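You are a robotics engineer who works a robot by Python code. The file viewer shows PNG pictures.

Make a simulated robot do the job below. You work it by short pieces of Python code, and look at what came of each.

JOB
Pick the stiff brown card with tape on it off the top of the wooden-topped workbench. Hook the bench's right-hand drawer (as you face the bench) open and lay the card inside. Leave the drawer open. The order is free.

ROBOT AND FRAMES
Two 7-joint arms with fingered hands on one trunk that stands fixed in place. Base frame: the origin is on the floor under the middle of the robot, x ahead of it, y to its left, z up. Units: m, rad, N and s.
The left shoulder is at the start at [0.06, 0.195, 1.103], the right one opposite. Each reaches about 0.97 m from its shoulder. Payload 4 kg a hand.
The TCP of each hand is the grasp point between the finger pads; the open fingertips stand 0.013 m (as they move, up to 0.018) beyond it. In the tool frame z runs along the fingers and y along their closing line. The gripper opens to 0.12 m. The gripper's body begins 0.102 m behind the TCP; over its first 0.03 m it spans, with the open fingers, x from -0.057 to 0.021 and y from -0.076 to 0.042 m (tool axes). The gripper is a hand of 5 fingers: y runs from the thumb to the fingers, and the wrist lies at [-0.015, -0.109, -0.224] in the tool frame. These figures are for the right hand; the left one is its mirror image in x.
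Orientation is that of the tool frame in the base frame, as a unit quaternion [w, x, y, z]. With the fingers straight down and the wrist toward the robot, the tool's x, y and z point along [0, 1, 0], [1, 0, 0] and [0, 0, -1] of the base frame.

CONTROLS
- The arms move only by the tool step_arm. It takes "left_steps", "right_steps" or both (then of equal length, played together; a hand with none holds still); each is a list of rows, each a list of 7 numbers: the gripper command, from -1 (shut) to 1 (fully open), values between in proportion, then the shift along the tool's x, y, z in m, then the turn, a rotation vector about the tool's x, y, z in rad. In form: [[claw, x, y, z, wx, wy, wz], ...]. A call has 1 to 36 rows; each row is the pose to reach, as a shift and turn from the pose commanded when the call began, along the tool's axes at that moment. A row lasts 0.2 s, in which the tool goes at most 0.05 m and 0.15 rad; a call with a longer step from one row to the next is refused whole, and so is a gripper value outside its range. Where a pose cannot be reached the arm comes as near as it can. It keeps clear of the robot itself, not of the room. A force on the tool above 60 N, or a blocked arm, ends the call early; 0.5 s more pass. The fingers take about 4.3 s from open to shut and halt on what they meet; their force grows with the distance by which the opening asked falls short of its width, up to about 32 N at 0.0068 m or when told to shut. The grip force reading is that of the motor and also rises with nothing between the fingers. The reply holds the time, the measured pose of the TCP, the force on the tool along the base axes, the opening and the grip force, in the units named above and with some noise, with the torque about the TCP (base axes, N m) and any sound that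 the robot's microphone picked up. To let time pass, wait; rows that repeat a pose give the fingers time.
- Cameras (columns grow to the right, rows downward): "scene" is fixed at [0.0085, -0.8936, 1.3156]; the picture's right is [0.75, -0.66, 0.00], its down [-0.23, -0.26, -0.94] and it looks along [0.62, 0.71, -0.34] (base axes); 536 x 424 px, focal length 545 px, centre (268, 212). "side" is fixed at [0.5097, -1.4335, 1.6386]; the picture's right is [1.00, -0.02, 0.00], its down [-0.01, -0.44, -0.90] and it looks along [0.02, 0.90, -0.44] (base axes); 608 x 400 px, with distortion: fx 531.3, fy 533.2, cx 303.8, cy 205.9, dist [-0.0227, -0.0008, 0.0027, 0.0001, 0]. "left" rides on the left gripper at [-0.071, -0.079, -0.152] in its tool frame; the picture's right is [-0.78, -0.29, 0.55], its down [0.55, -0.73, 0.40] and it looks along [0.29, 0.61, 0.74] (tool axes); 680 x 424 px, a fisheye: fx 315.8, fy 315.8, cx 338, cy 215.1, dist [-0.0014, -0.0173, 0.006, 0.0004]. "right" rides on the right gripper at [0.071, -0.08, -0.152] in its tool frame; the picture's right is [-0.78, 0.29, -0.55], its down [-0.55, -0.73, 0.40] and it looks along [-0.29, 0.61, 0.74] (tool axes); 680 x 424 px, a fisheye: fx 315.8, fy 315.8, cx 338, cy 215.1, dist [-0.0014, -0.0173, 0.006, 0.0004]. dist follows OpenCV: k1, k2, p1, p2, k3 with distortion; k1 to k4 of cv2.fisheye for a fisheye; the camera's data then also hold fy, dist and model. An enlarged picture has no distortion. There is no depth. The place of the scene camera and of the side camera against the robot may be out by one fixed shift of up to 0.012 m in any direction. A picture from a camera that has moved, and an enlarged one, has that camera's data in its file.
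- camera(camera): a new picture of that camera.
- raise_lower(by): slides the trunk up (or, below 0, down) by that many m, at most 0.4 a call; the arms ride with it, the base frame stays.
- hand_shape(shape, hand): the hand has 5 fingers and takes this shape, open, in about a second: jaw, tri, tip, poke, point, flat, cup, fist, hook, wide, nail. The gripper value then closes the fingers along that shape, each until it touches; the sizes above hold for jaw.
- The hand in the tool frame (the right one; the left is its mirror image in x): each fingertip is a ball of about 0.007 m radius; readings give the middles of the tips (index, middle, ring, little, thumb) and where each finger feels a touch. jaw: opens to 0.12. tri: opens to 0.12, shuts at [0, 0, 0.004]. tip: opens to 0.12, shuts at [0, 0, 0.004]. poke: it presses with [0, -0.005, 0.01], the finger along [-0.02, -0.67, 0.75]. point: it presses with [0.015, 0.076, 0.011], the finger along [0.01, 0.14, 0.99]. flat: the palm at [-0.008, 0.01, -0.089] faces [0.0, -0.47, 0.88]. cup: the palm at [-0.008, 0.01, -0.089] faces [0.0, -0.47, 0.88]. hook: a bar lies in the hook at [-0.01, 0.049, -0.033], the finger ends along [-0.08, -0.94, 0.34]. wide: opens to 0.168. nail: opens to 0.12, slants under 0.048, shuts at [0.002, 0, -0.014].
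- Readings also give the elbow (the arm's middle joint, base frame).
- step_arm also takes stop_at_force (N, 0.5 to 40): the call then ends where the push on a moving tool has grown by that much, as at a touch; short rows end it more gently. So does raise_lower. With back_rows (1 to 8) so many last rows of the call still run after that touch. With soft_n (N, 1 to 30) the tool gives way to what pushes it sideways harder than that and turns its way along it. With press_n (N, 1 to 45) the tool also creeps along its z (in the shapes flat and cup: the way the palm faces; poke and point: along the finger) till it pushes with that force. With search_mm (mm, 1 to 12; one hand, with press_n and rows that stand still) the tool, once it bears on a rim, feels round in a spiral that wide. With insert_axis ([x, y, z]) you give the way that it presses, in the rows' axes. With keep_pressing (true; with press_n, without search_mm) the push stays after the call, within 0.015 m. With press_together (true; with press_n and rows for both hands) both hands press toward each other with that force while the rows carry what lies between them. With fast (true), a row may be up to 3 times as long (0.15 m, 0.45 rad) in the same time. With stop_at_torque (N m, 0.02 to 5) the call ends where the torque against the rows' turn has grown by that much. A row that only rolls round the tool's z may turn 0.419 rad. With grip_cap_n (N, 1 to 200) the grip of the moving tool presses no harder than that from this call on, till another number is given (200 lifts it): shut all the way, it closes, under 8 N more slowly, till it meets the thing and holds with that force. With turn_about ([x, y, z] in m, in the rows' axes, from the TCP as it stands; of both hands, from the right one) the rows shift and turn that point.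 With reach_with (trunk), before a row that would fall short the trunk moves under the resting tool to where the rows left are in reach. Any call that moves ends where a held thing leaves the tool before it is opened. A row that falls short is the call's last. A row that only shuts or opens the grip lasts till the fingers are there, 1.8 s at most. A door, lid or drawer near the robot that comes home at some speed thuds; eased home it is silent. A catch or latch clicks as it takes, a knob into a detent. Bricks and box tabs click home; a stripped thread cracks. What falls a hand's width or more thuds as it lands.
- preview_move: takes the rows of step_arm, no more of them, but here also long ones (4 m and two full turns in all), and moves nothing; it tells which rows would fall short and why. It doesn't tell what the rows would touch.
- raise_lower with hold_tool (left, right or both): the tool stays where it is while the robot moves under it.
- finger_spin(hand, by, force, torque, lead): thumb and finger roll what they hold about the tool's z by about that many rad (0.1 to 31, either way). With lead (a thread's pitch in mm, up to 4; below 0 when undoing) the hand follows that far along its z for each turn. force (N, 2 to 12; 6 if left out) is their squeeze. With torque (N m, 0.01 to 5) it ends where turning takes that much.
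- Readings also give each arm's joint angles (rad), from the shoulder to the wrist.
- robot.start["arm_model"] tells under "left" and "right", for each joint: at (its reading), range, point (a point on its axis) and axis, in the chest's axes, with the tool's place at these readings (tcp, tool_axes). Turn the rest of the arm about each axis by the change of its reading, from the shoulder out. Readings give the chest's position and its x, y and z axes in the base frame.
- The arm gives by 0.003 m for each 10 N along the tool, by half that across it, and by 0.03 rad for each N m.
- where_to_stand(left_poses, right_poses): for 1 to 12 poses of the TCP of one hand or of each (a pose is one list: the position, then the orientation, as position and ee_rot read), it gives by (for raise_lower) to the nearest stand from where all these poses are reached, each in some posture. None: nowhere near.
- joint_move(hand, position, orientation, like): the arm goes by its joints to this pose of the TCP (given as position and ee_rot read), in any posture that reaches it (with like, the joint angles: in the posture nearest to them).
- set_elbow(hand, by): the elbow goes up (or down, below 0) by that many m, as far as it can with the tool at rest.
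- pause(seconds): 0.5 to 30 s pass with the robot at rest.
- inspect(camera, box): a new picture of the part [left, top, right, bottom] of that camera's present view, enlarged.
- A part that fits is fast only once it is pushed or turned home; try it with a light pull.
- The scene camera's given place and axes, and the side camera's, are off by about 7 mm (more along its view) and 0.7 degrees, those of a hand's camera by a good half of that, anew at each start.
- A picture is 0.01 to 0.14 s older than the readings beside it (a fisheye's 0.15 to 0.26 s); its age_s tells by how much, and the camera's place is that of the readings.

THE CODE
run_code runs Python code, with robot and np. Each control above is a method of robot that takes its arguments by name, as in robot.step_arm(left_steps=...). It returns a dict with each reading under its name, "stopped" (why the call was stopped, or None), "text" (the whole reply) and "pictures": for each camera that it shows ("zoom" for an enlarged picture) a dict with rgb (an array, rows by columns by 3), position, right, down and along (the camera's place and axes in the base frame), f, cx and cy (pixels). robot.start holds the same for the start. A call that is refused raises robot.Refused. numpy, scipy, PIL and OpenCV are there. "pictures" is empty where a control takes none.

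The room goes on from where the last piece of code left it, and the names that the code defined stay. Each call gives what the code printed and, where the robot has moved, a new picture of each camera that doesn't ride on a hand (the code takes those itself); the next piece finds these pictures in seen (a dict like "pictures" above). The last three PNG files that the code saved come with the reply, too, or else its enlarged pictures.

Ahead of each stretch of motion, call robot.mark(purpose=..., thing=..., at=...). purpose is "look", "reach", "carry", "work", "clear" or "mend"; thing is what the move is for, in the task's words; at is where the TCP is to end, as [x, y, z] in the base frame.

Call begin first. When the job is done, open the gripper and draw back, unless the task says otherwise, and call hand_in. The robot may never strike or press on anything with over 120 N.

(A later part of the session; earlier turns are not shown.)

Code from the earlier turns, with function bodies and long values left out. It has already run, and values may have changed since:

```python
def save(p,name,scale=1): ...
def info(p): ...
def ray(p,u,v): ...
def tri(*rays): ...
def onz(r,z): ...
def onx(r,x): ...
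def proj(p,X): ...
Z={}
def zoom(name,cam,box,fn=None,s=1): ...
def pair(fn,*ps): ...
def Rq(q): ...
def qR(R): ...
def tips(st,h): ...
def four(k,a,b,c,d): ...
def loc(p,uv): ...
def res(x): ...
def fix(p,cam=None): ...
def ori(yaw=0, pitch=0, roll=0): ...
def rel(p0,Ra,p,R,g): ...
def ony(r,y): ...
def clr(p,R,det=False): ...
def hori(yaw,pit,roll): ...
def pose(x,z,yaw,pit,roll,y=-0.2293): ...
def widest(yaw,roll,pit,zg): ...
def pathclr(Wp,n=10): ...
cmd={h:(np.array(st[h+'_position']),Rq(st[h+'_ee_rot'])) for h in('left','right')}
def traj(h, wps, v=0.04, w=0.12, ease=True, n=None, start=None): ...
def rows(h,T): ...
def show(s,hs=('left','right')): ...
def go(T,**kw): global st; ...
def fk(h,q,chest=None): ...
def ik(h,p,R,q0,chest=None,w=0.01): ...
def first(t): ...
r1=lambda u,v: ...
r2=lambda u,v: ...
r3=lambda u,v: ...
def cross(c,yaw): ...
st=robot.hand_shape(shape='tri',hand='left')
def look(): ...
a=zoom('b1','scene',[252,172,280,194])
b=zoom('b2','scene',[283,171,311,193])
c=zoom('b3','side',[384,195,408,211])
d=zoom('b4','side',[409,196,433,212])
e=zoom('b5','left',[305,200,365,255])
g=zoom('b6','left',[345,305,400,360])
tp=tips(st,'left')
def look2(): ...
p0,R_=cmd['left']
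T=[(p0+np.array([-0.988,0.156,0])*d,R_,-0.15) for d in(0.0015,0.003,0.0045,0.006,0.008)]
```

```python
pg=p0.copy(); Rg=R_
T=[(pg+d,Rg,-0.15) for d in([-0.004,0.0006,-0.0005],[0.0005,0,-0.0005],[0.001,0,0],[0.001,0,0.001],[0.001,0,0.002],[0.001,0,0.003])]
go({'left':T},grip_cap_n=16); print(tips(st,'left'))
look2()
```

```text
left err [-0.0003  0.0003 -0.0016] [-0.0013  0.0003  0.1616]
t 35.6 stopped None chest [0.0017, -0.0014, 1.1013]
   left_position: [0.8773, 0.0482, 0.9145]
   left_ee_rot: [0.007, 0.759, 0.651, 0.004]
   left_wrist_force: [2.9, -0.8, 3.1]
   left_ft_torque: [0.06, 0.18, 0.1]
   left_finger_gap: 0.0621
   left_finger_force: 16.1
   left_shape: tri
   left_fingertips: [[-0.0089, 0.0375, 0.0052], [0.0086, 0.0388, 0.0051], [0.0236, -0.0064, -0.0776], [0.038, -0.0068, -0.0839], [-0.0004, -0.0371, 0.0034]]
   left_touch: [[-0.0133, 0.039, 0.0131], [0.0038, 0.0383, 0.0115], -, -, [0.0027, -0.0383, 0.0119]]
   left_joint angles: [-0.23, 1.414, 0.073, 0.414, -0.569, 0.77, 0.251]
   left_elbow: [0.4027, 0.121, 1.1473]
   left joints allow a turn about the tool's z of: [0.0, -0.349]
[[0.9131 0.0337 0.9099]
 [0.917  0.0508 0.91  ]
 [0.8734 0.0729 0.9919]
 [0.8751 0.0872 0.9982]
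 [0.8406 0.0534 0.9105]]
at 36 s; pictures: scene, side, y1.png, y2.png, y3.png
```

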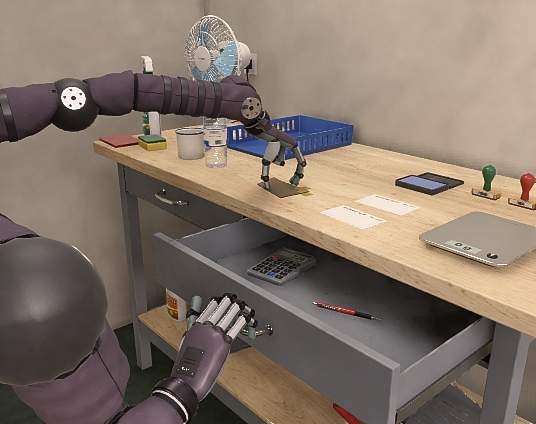

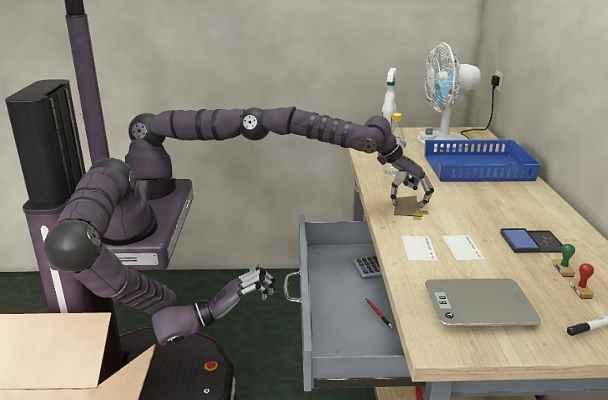

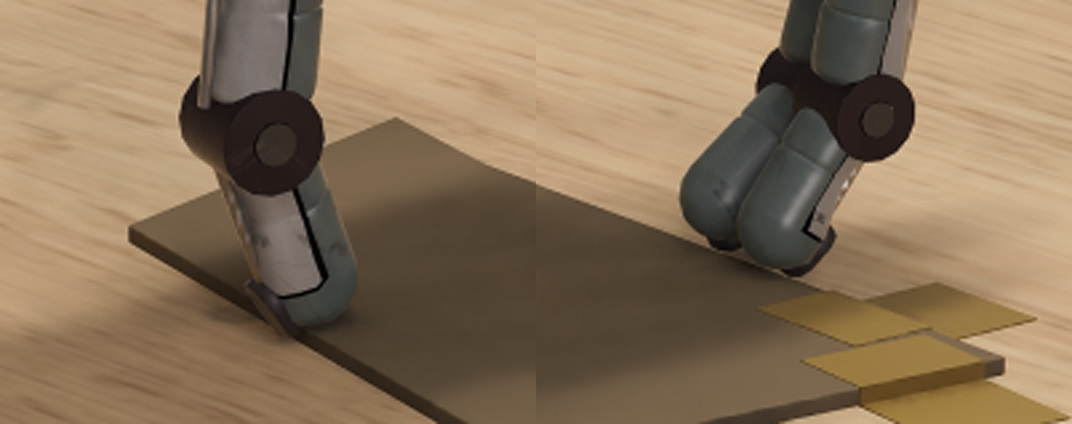

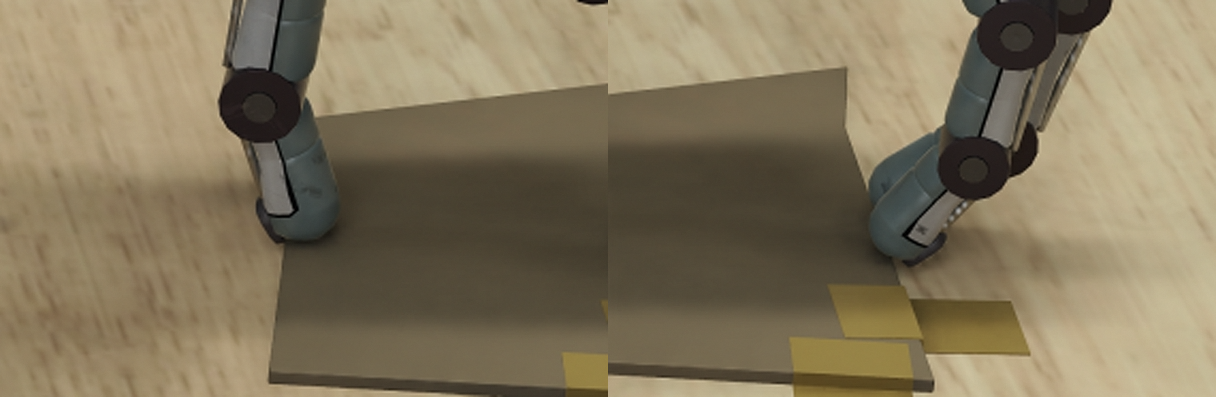

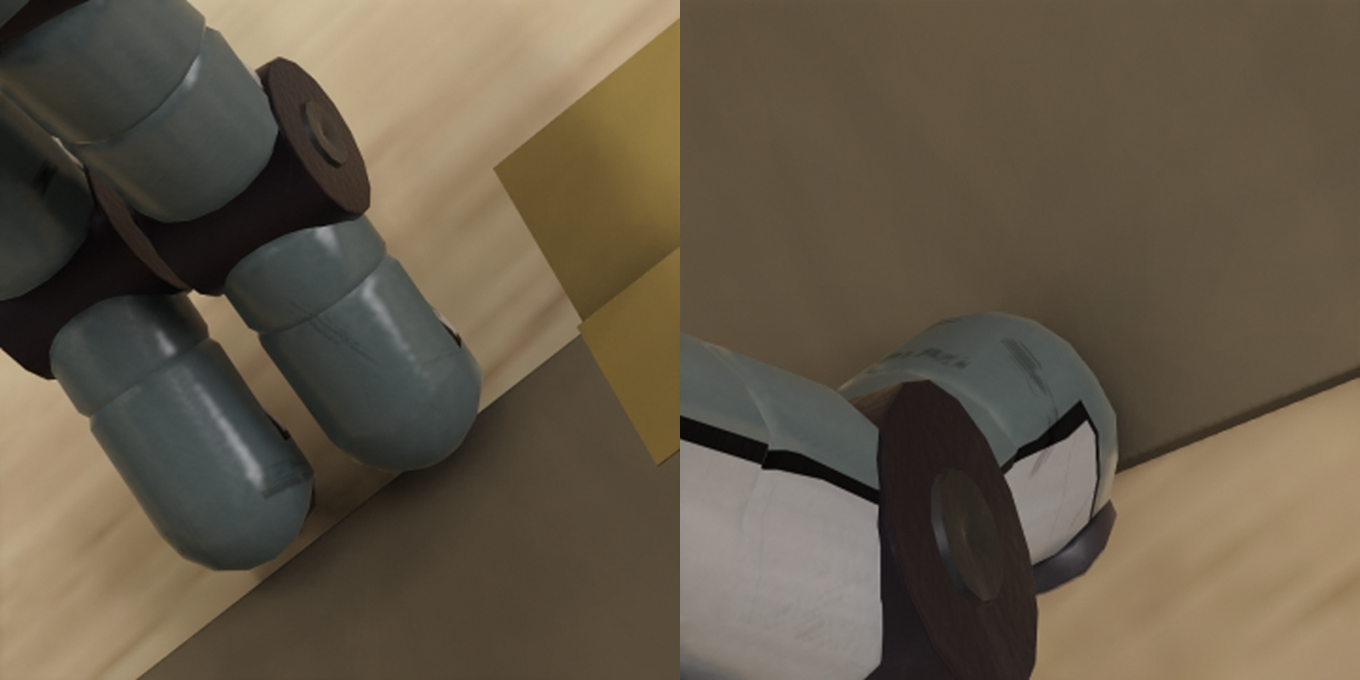

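```python
T=[(pg+d,Rg,-0.15) for d in([0.0015,0,0.004],[0.002,0,0.005],[0.002,0,0.006],[0.002,0,0.007])]
go({'left':T}); print(tips(st,'left'))
look2()
```

```text
left err [ 0.0005 -0.0006 -0.0039] [ 0.0757 -0.0874 -0.1607]
t 36.8 stopped None chest [0.003, -0.0009, 1.1038]
   left_position: [0.8791, 0.0473, 0.9162]
   left_ee_rot: [0.007, 0.761, 0.649, 0.005]
   left_wrist_force: [-0.1, 0.3, -0.4]
   left_ft_torque: [0.01, -0.02, 0.01]
   left_finger_gap: 0.0613
   left_finger_force: 15.8
   left_shape: tri
   left_fingertips: [[-0.0089, 0.0375, 0.0052], [0.0078, 0.0395, 0.0046], [0.0236, -0.0064, -0.0776], [0.038, -0.0068, -0.0839], [0.0004, -0.0371, 0.004]]
   left_touch: [[-0.0127, 0.0373, 0.0122], [0.0039, 0.0372, 0.0121], -, -, [0.005, -0.0388, 0.0122]]
   left_joint angles: [-0.215, 1.419, 0.147, 0.401, -0.648, 0.78, 0.26]
   left_elbow: [0.4029, 0.1235, 1.1467]
   left joints allow a turn about the tool's z of: [0.0, -0.349]
[[0.9148 0.0326 0.9117]
 [0.9194 0.0487 0.9123]
 [0.8752 0.0719 0.9936]
 [0.877  0.0862 0.9999]
 [0.8426 0.0535 0.9116]]
at 37 s; pictures: scene, side, y1.png, y2.png, y3.png
```

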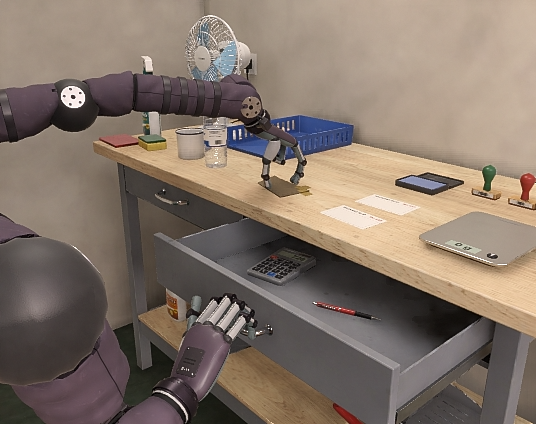

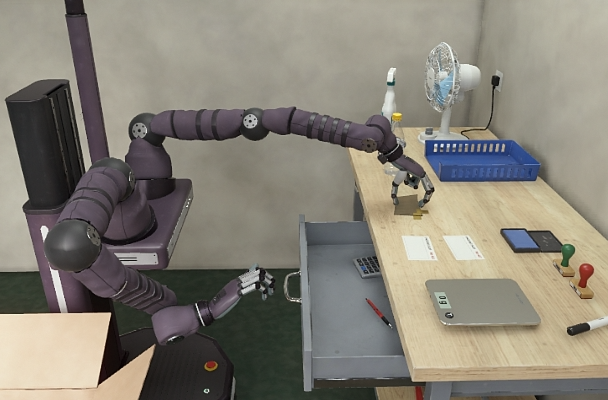

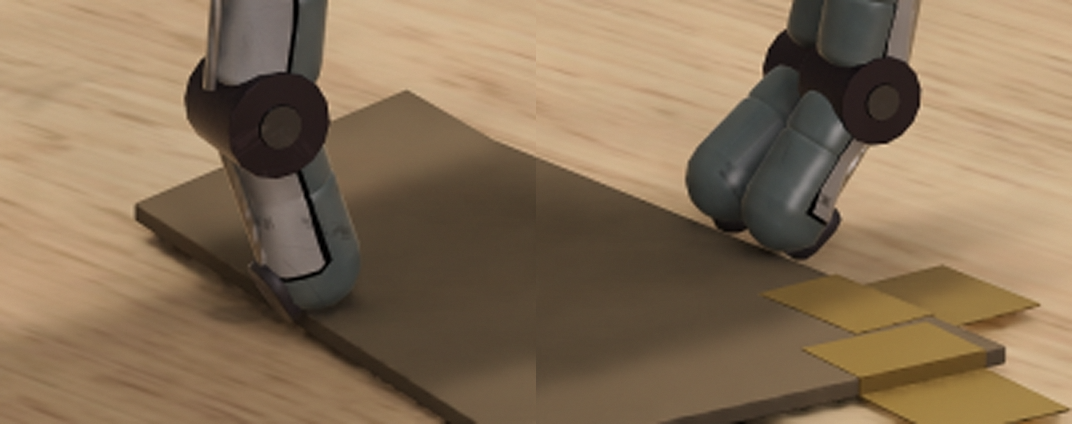

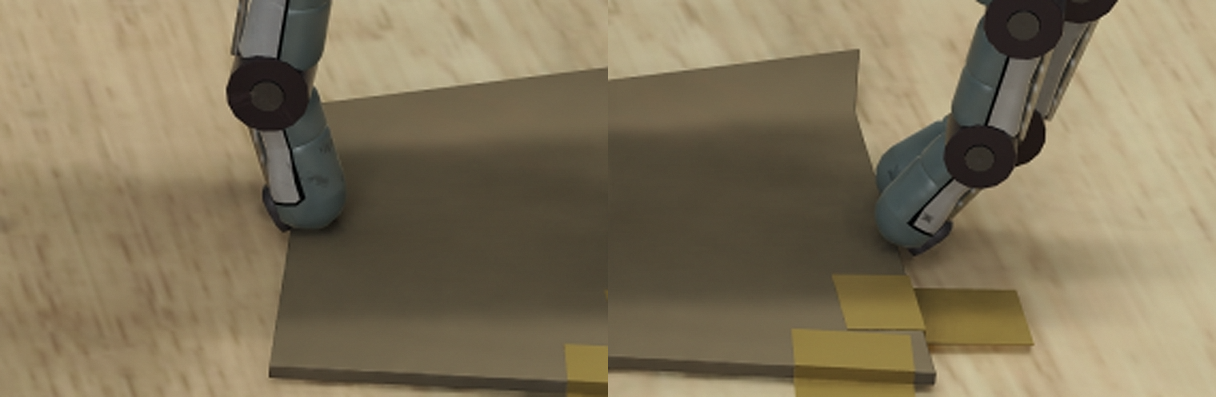

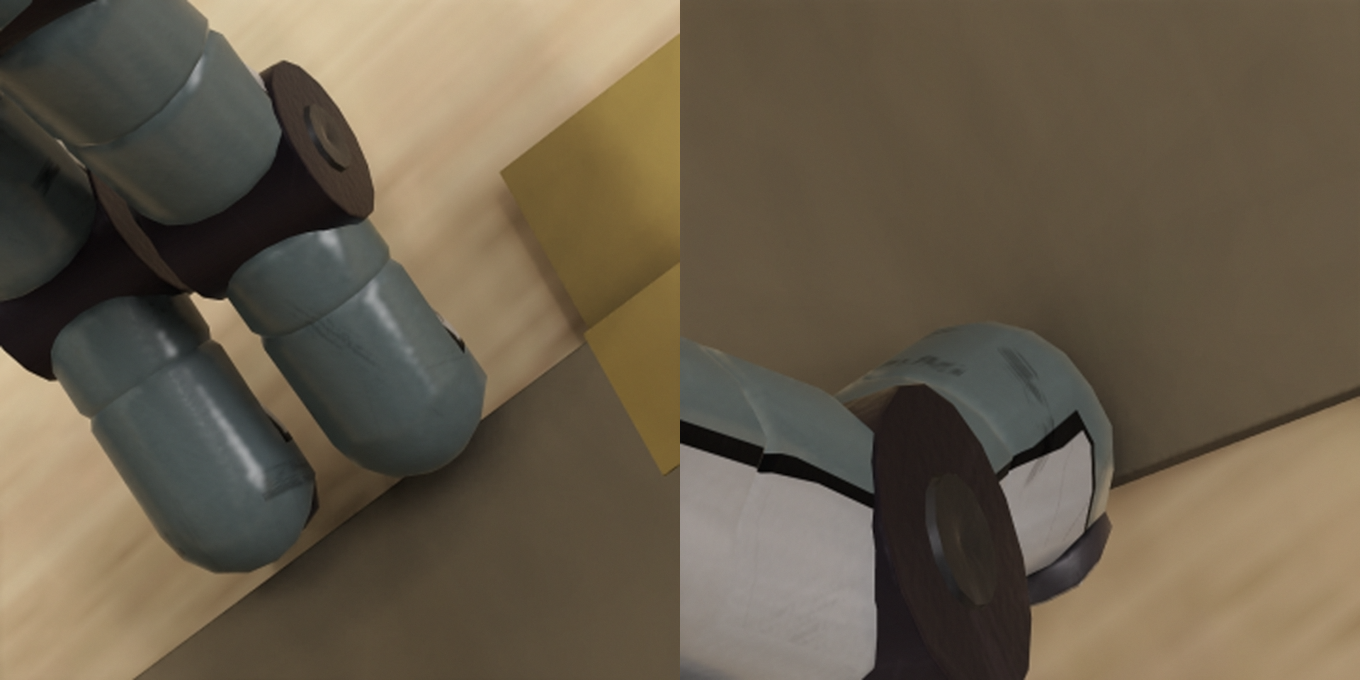

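```python
pair('y1.png',Z['t1'],zoom('t1b','scene',[285,175,320,203]))
pair('y2.png',Z['t2'],zoom('t2b','side',[405,203,437,224]))
zoom('a3','left',[340,165,490,290],'y3.png',1.3)
```

```text
at 37 s; pictures: y1.png, y2.png, y3.png
```

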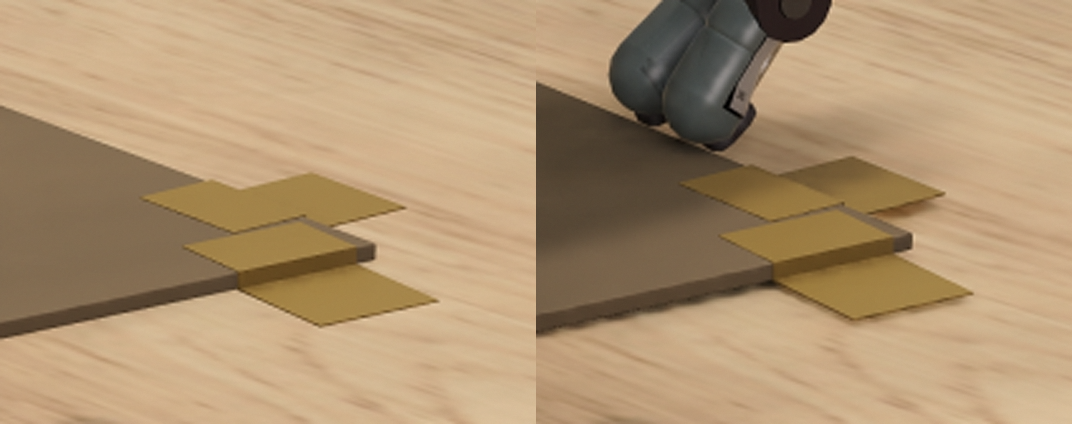

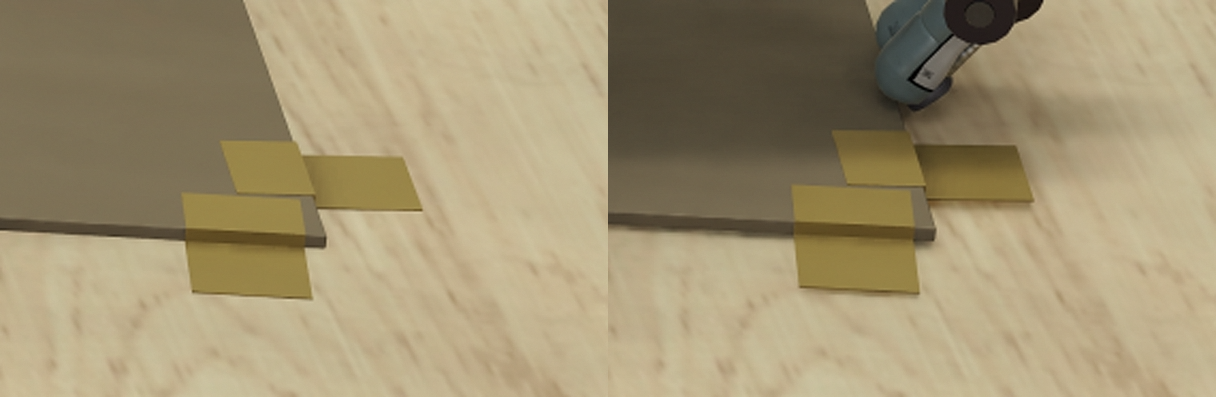

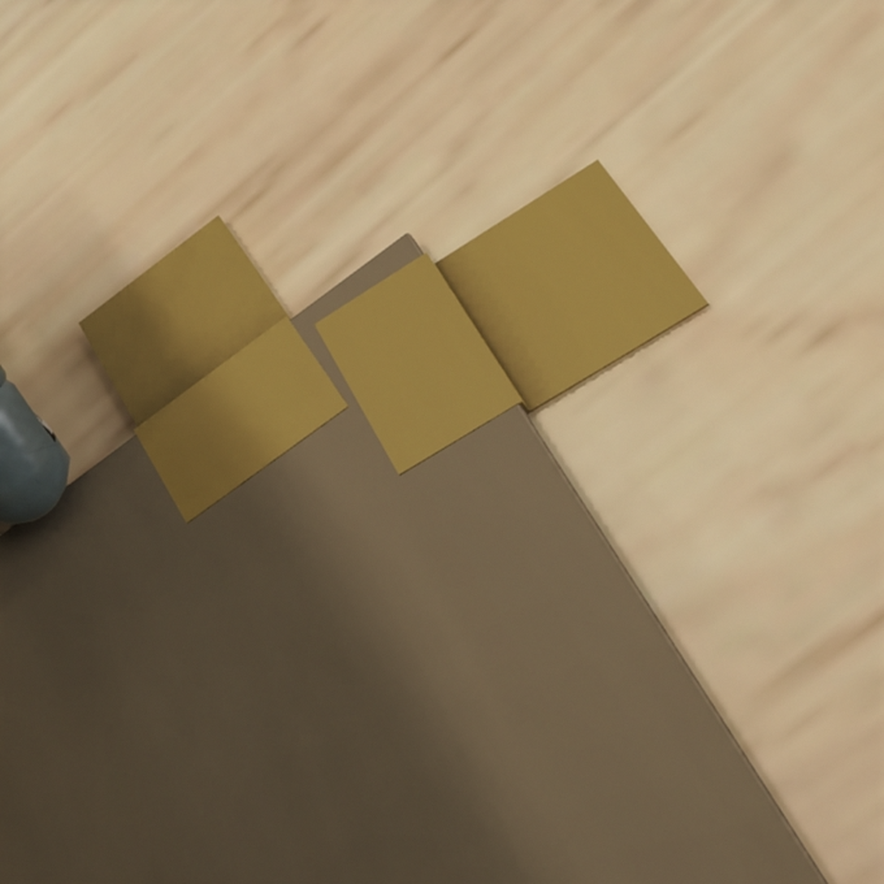

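```python
cmd['left']=(np.array(st['left_position']),Rq(st['left_ee_rot']))
p0,Rc=cmd['left']; D=np.array([0.638,-0.135,0.7605]); g=-0.15
T=[(p0+[-0.001,0,0.004],Rc,g),(p0+[-0.004,0,0.010],Rc,g)]
T+=traj('left',[(p0+[-0.03,-0.01,0.028],Rc,g),(np.array([0.70,-0.09,0.945]),Rc,g),(np.array([0.648,-0.128,0.915]),Rc,g),(D+[0,0,0.09],Rc,g),(D+[0,0,0.017],Rc,g)],v=0.028,start=T[-1][:2])
pv=first(robot.preview_move(left_steps=rows('left',T))['text']); print(len(T),pv); print(np.array([t[0] for t in T]))
if pv.startswith('every'):
    robot.mark(purpose='carry',thing='the stiff brown card with tape on it',at=list(map(float,D)))
    go({'left':T}); print(tips(st,'left'))
    zoom('a2','side',[280,215,400,330],'y1.png',1.6)
    pl=robot.camera(camera='left')['pictures']['left']; save(pl,'y2.png',1.5)
```

```text
22 every row is in reach
[[ 0.8781  0.0473  0.9202]
 [ 0.8751  0.0473  0.9262]
 [ 0.8724  0.0464  0.9284]
 [ 0.8643  0.0437  0.9358]
 [ 0.8509  0.0382  0.944 ]
 [ 0.8323  0.0277  0.9444]
 [ 0.8112  0.0122  0.9446]
 [ 0.7902 -0.006   0.9448]
 [ 0.7692 -0.0259  0.9449]
 [ 0.7485 -0.0463  0.9449]
 [ 0.7278 -0.066   0.945 ]
 [ 0.7073 -0.0842  0.945 ]
 [ 0.6854 -0.1011  0.9423]
 [ 0.6619 -0.1181  0.9303]
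 [ 0.6476 -0.1283  0.9141]
 [ 0.6416 -0.1325  0.8902]
 [ 0.6383 -0.1348  0.8601]
 [ 0.638  -0.135   0.8325]
 [ 0.638  -0.135   0.8085]
 [ 0.638  -0.135   0.7913]
 [ 0.638  -0.135   0.781 ]
 [ 0.638  -0.135   0.7775]]
left err [-0.0038  0.0008  0.0033] [ 0.1615 -0.0128  0.0014]
t 42.5 stopped None chest [0.0024, -0.0022, 1.1021]
   left_position: [0.6342, -0.1342, 0.7808]
   left_ee_rot: [0.006, 0.761, 0.649, 0.006]
   left_wrist_force: [-0.3, 0.0, -1.2]
   left_ft_torque: [-0.01, 0.03, 0.03]
   left_finger_gap: 0.0612
   left_finger_force: 15.8
   left_shape: tri
   left_fingertips: [[-0.0089, 0.0375, 0.0052], [0.0078, 0.0395, 0.0046], [0.0236, -0.0064, -0.0776], [0.038, -0.0068, -0.0839], [0.0004, -0.0371, 0.004]]
   left_touch: [[-0.0124, 0.0376, 0.0121], [0.0043, 0.0371, 0.0118], -, -, [0.0043, -0.0386, 0.0117]]
   left_joint angles: [-1.072, 1.398, -0.67, 1.555, 0.012, 0.014, 0.724]
   left_elbow: [0.2478, -0.0756, 1.2343]
   left joints allow a turn about the tool's z of: [2.269, -1.745]
[[ 0.6699 -0.1489  0.7762]
 [ 0.6745 -0.1327  0.7769]
 [ 0.6303 -0.1098  0.8583]
 [ 0.6321 -0.0955  0.8646]
 [ 0.5977 -0.128   0.7762]]
at 42 s; pictures: scene, side, y1.png, y2.png
```

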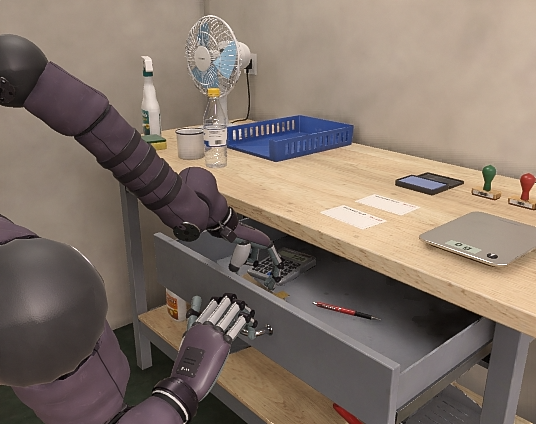

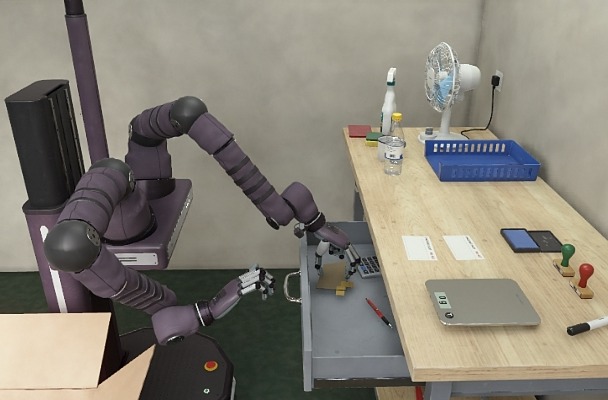

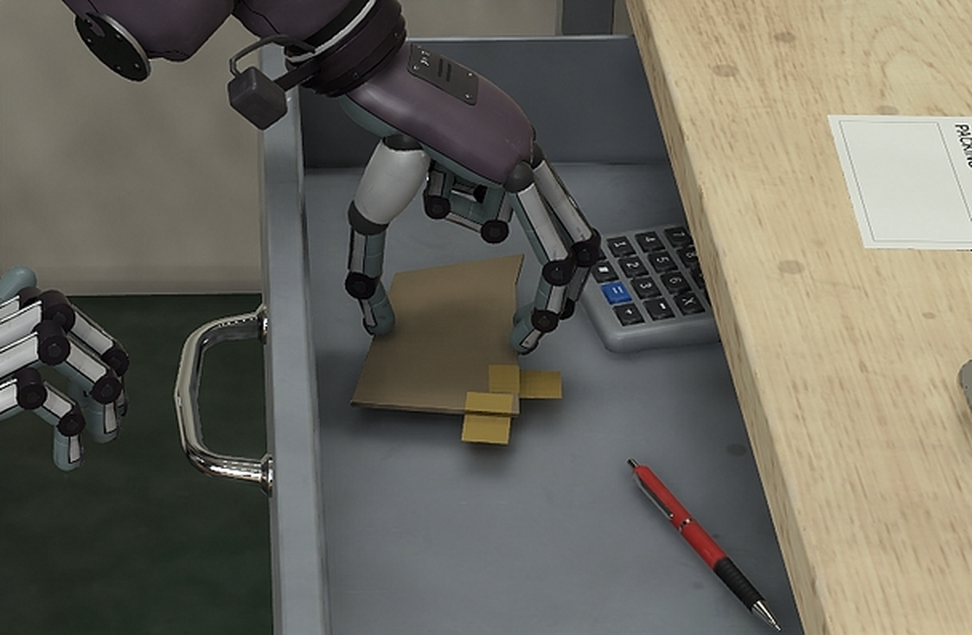

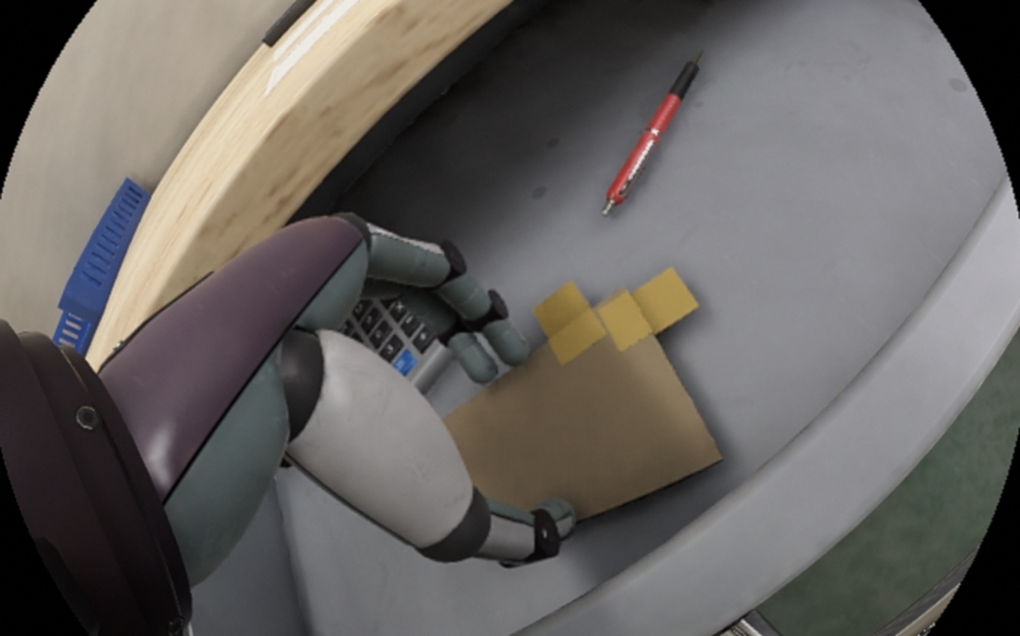

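```python
cmd['left']=(np.array(st['left_position']),Rq(st['left_ee_rot']))
p0,Rc=cmd['left']
T=[(p0+[0,0,-d],Rc,g) for d in(0.005,0.010,0.014,0.017,0.019,0.0205,0.022,0.0235,0.025)]
go({'left':T},stop_at_force=2.5); print(tips(st,'left'))
zoom('a2','side',[280,215,400,330],'y1.png',1.6)
zoom('a3','left',[280,170,500,410],'y2.png',1.3)
```

```text
left err [0.002  0.0006 0.0072] [-0.0743  0.0872 -0.0007]
t 44.3 stopped stopped in row 7 (left hand): the force on the tool changed by as much as was asked; the commanded pose now lies on the row's line, as far along as the tool got chest [0.0025, -0.0022, 1.102]
   left_position: [0.6362, -0.1336, 0.763]
   left_ee_rot: [0.006, 0.761, 0.649, 0.005]
   left_wrist_force: [1.1, 0.4, 0.5]
   left_ft_torque: [0.03, 0.1, 0.04]
   left_finger_gap: 0.0613
   left_finger_force: 15.8
   left_shape: tri
   left_fingertips: [[-0.0089, 0.0375, 0.0052], [0.0079, 0.0396, 0.0049], [0.0236, -0.0064, -0.0776], [0.038, -0.0068, -0.0839], [0.0004, -0.0371, 0.004]]
   left_touch: [[-0.013, 0.0382, 0.0122], [0.0042, 0.0372, 0.0116], -, -, [0.005, -0.0392, 0.012]]
   left_joint angles: [-1.061, 1.44, -0.667, 1.532, 0.021, 0.0, 0.733]
   left_elbow: [0.2533, -0.0788, 1.2178]
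   left joints allow a turn about the tool's z of: [0.873, -1.571]
   stopped in row 7 (left hand): the force on the tool changed by as much as was asked; the commanded pose now lies on the row's line, as far along as the tool got
[[ 0.6719 -0.1483  0.7584]
 [ 0.6766 -0.1321  0.7587]
 [ 0.6324 -0.1091  0.8405]
 [ 0.6342 -0.0948  0.8468]
 [ 0.5997 -0.1274  0.7584]]
at 44 s; pictures: scene, side, y1.png, y2.png
```

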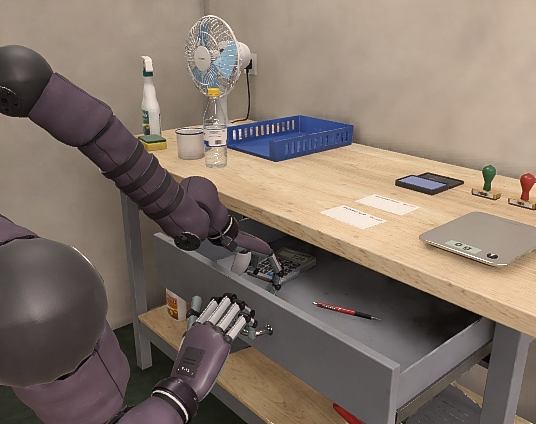

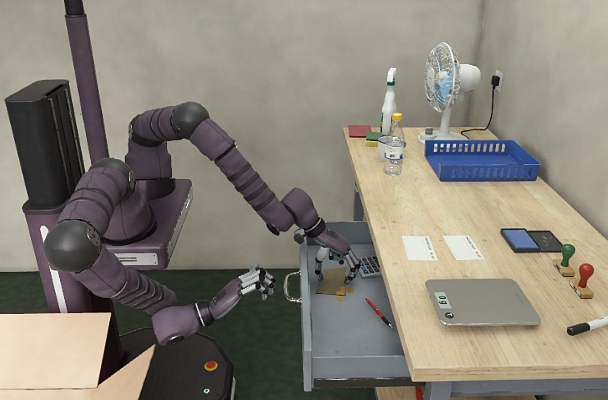

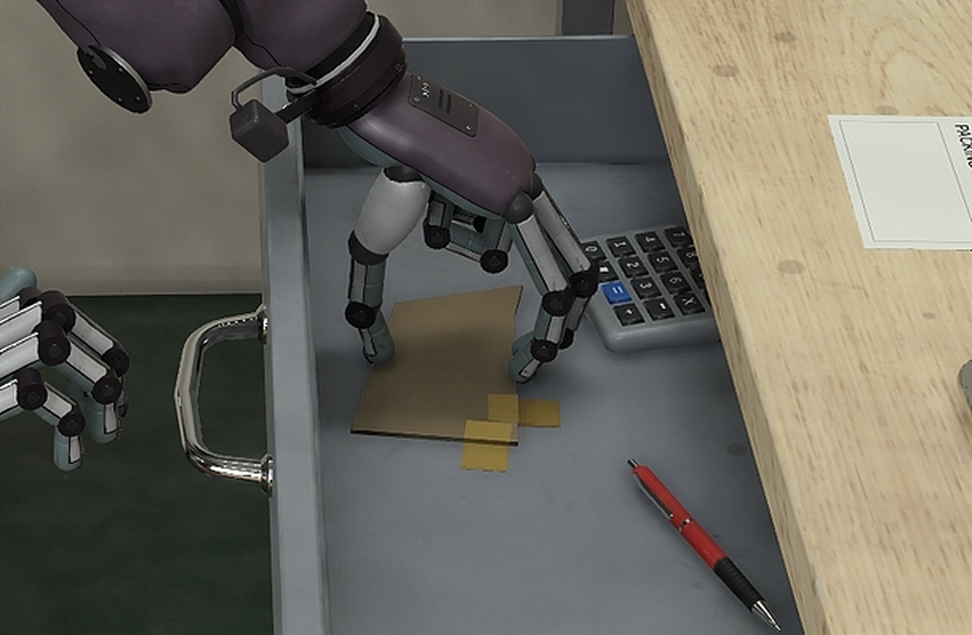

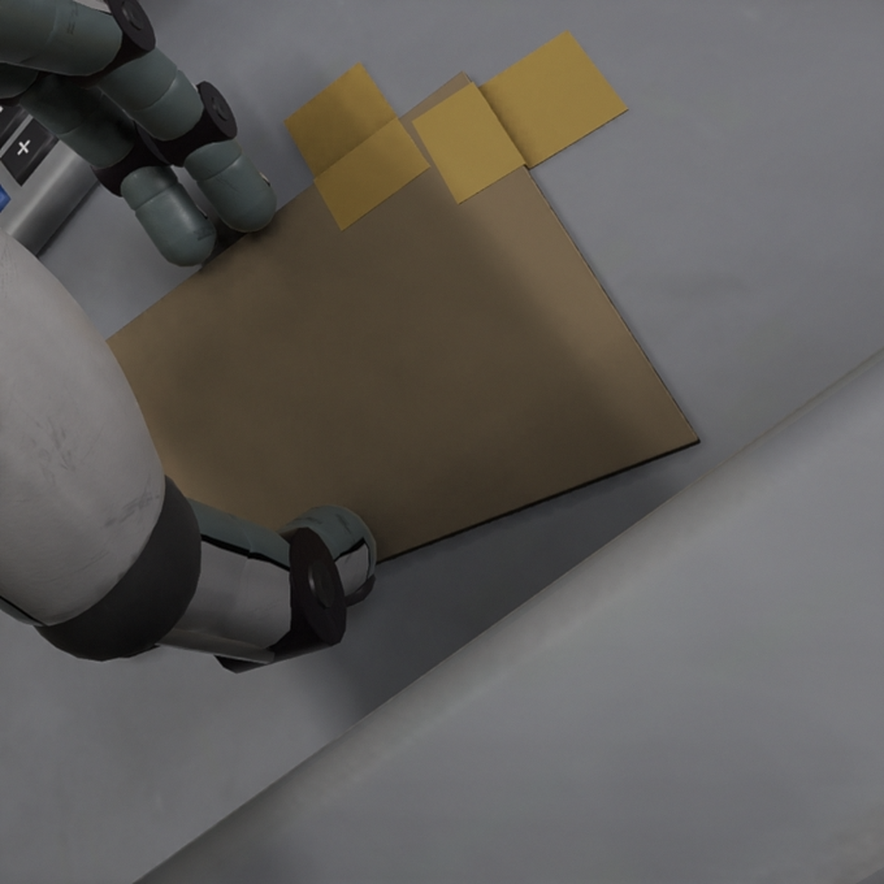

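```python
p0,Rc=cmd['left']
T=[(p0,Rc,0.4),(p0+[0,0,0.004],Rc,0.4)]
T+=traj('left',[(p0+[0,0,0.05],Rc,0.4),(p0+[0,0.003,0.13],Rc,0.5),(np.array([0.58,-0.07,1.0]),Rc,1)],v=0.032,start=T[-1][:2])
T=[(a,b,1.0 if a[2]>0.92 else c) for a,b,c in T]
pv=first(robot.preview_move(left_steps=rows('left',T))['text']); print(len(T),pv)
if pv.startswith('every'):
    robot.mark(purpose='clear',thing='the stiff brown card with tape on it',at=list(map(float,T[-1][0])))
    go({'left':T})
    pair('y1.png',Z['d1'],zoom('e1','side',[290,205,430,400]))
    pair('y2.png',Z['ps'],robot.camera(camera='scene')['pictures']['scene'])
    save(robot.camera(camera='left')['pictures']['left'],'y3.png',1.5)
```

```text
13 every row is in reach
left err [ 0.0004  0.0002 -0.0007] [-0.0128 -0.1615  0.0001]
t 48.1 stopped None chest [0.0021, -0.0019, 1.1021]
   left_position: [0.5804, -0.0698, 0.9993]
   left_ee_rot: [0.007, 0.761, 0.649, 0.006]
   left_wrist_force: [0.6, 0.8, -0.6]
   left_ft_torque: [-0.03, -0.01, 0.04]
   left_finger_gap: 0.1187
   left_finger_force: 0.0
   left_shape: tri
   left_fingertips: [[-0.0092, 0.0672, 0.005], [0.0074, 0.0668, 0.0048], [0.0241, -0.01, -0.065], [0.037, -0.0118, -0.0723], [0.0006, -0.0667, 0.0013]]
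   left_joint angles: [-1.311, 0.833, -0.831, 1.881, -0.056, 0.25, 0.564]
   left_elbow: [0.1585, 0.0245, 1.3976]
   left joints allow a turn about the tool's z of: [2.967, -2.443]
at 48 s; pictures: scene, side, y1.png, y2.png, y3.png
```

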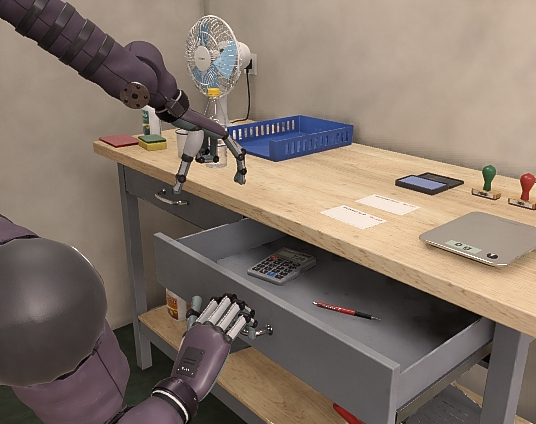

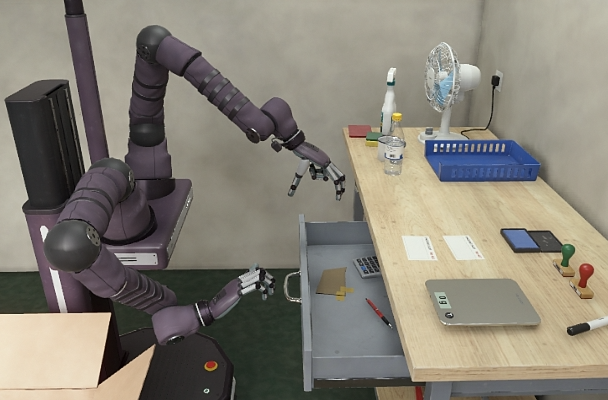

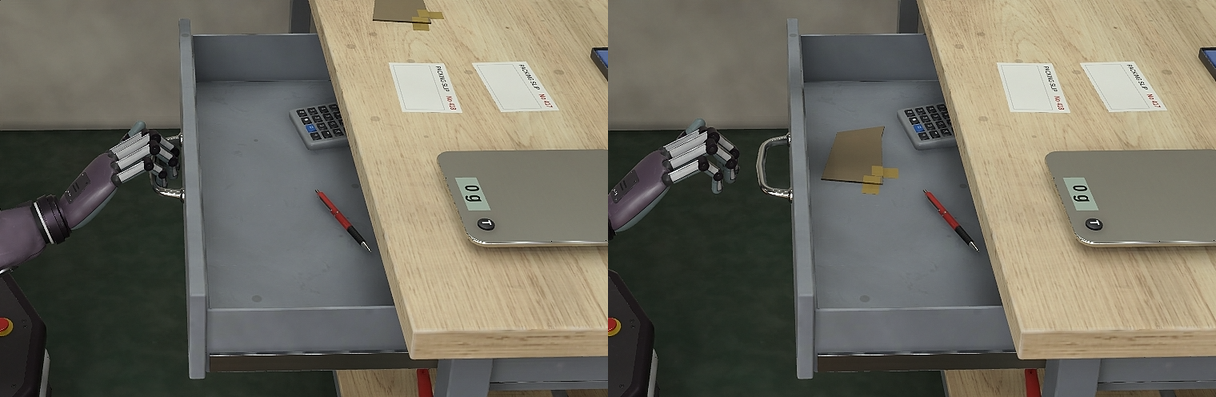

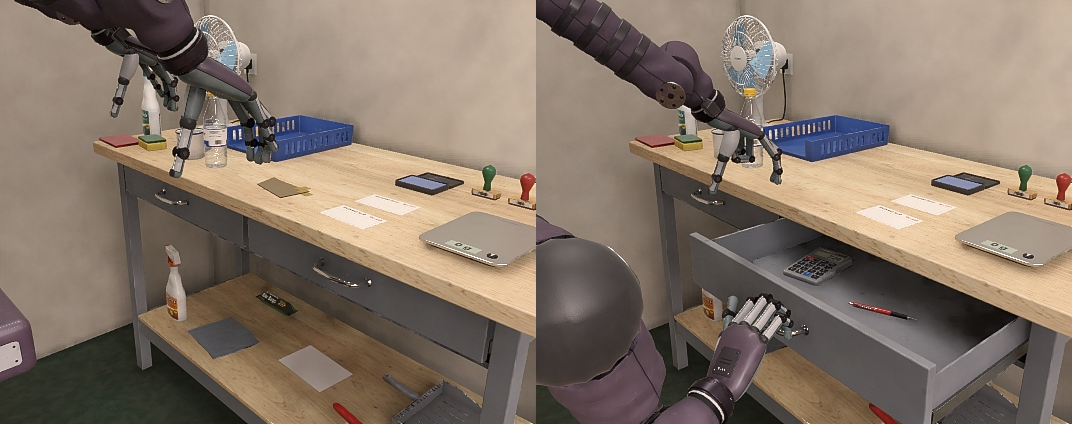

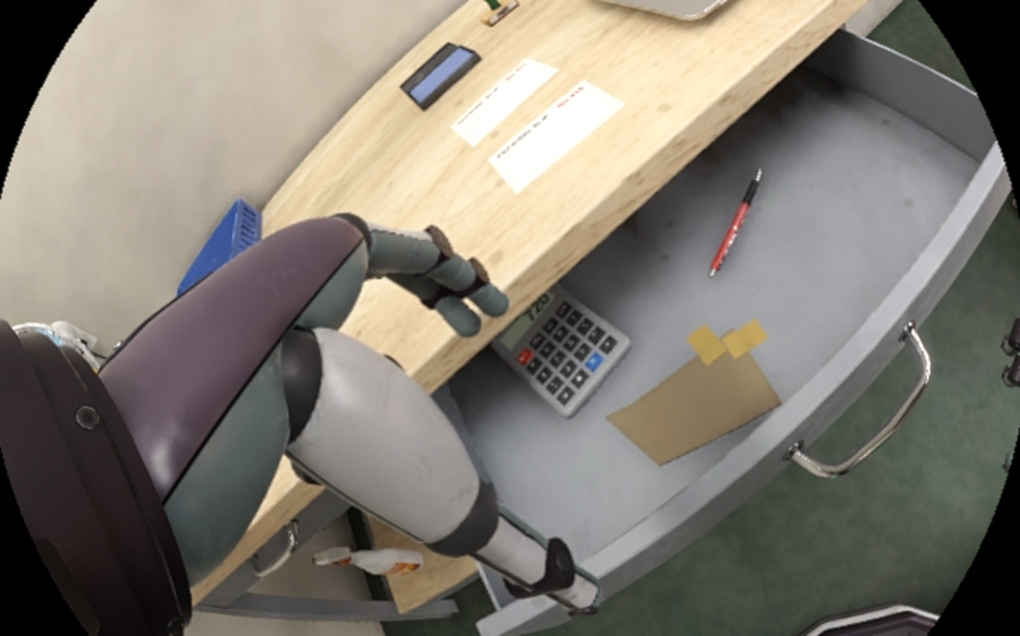

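Request:
hand_in()

```text
Handed in.
```

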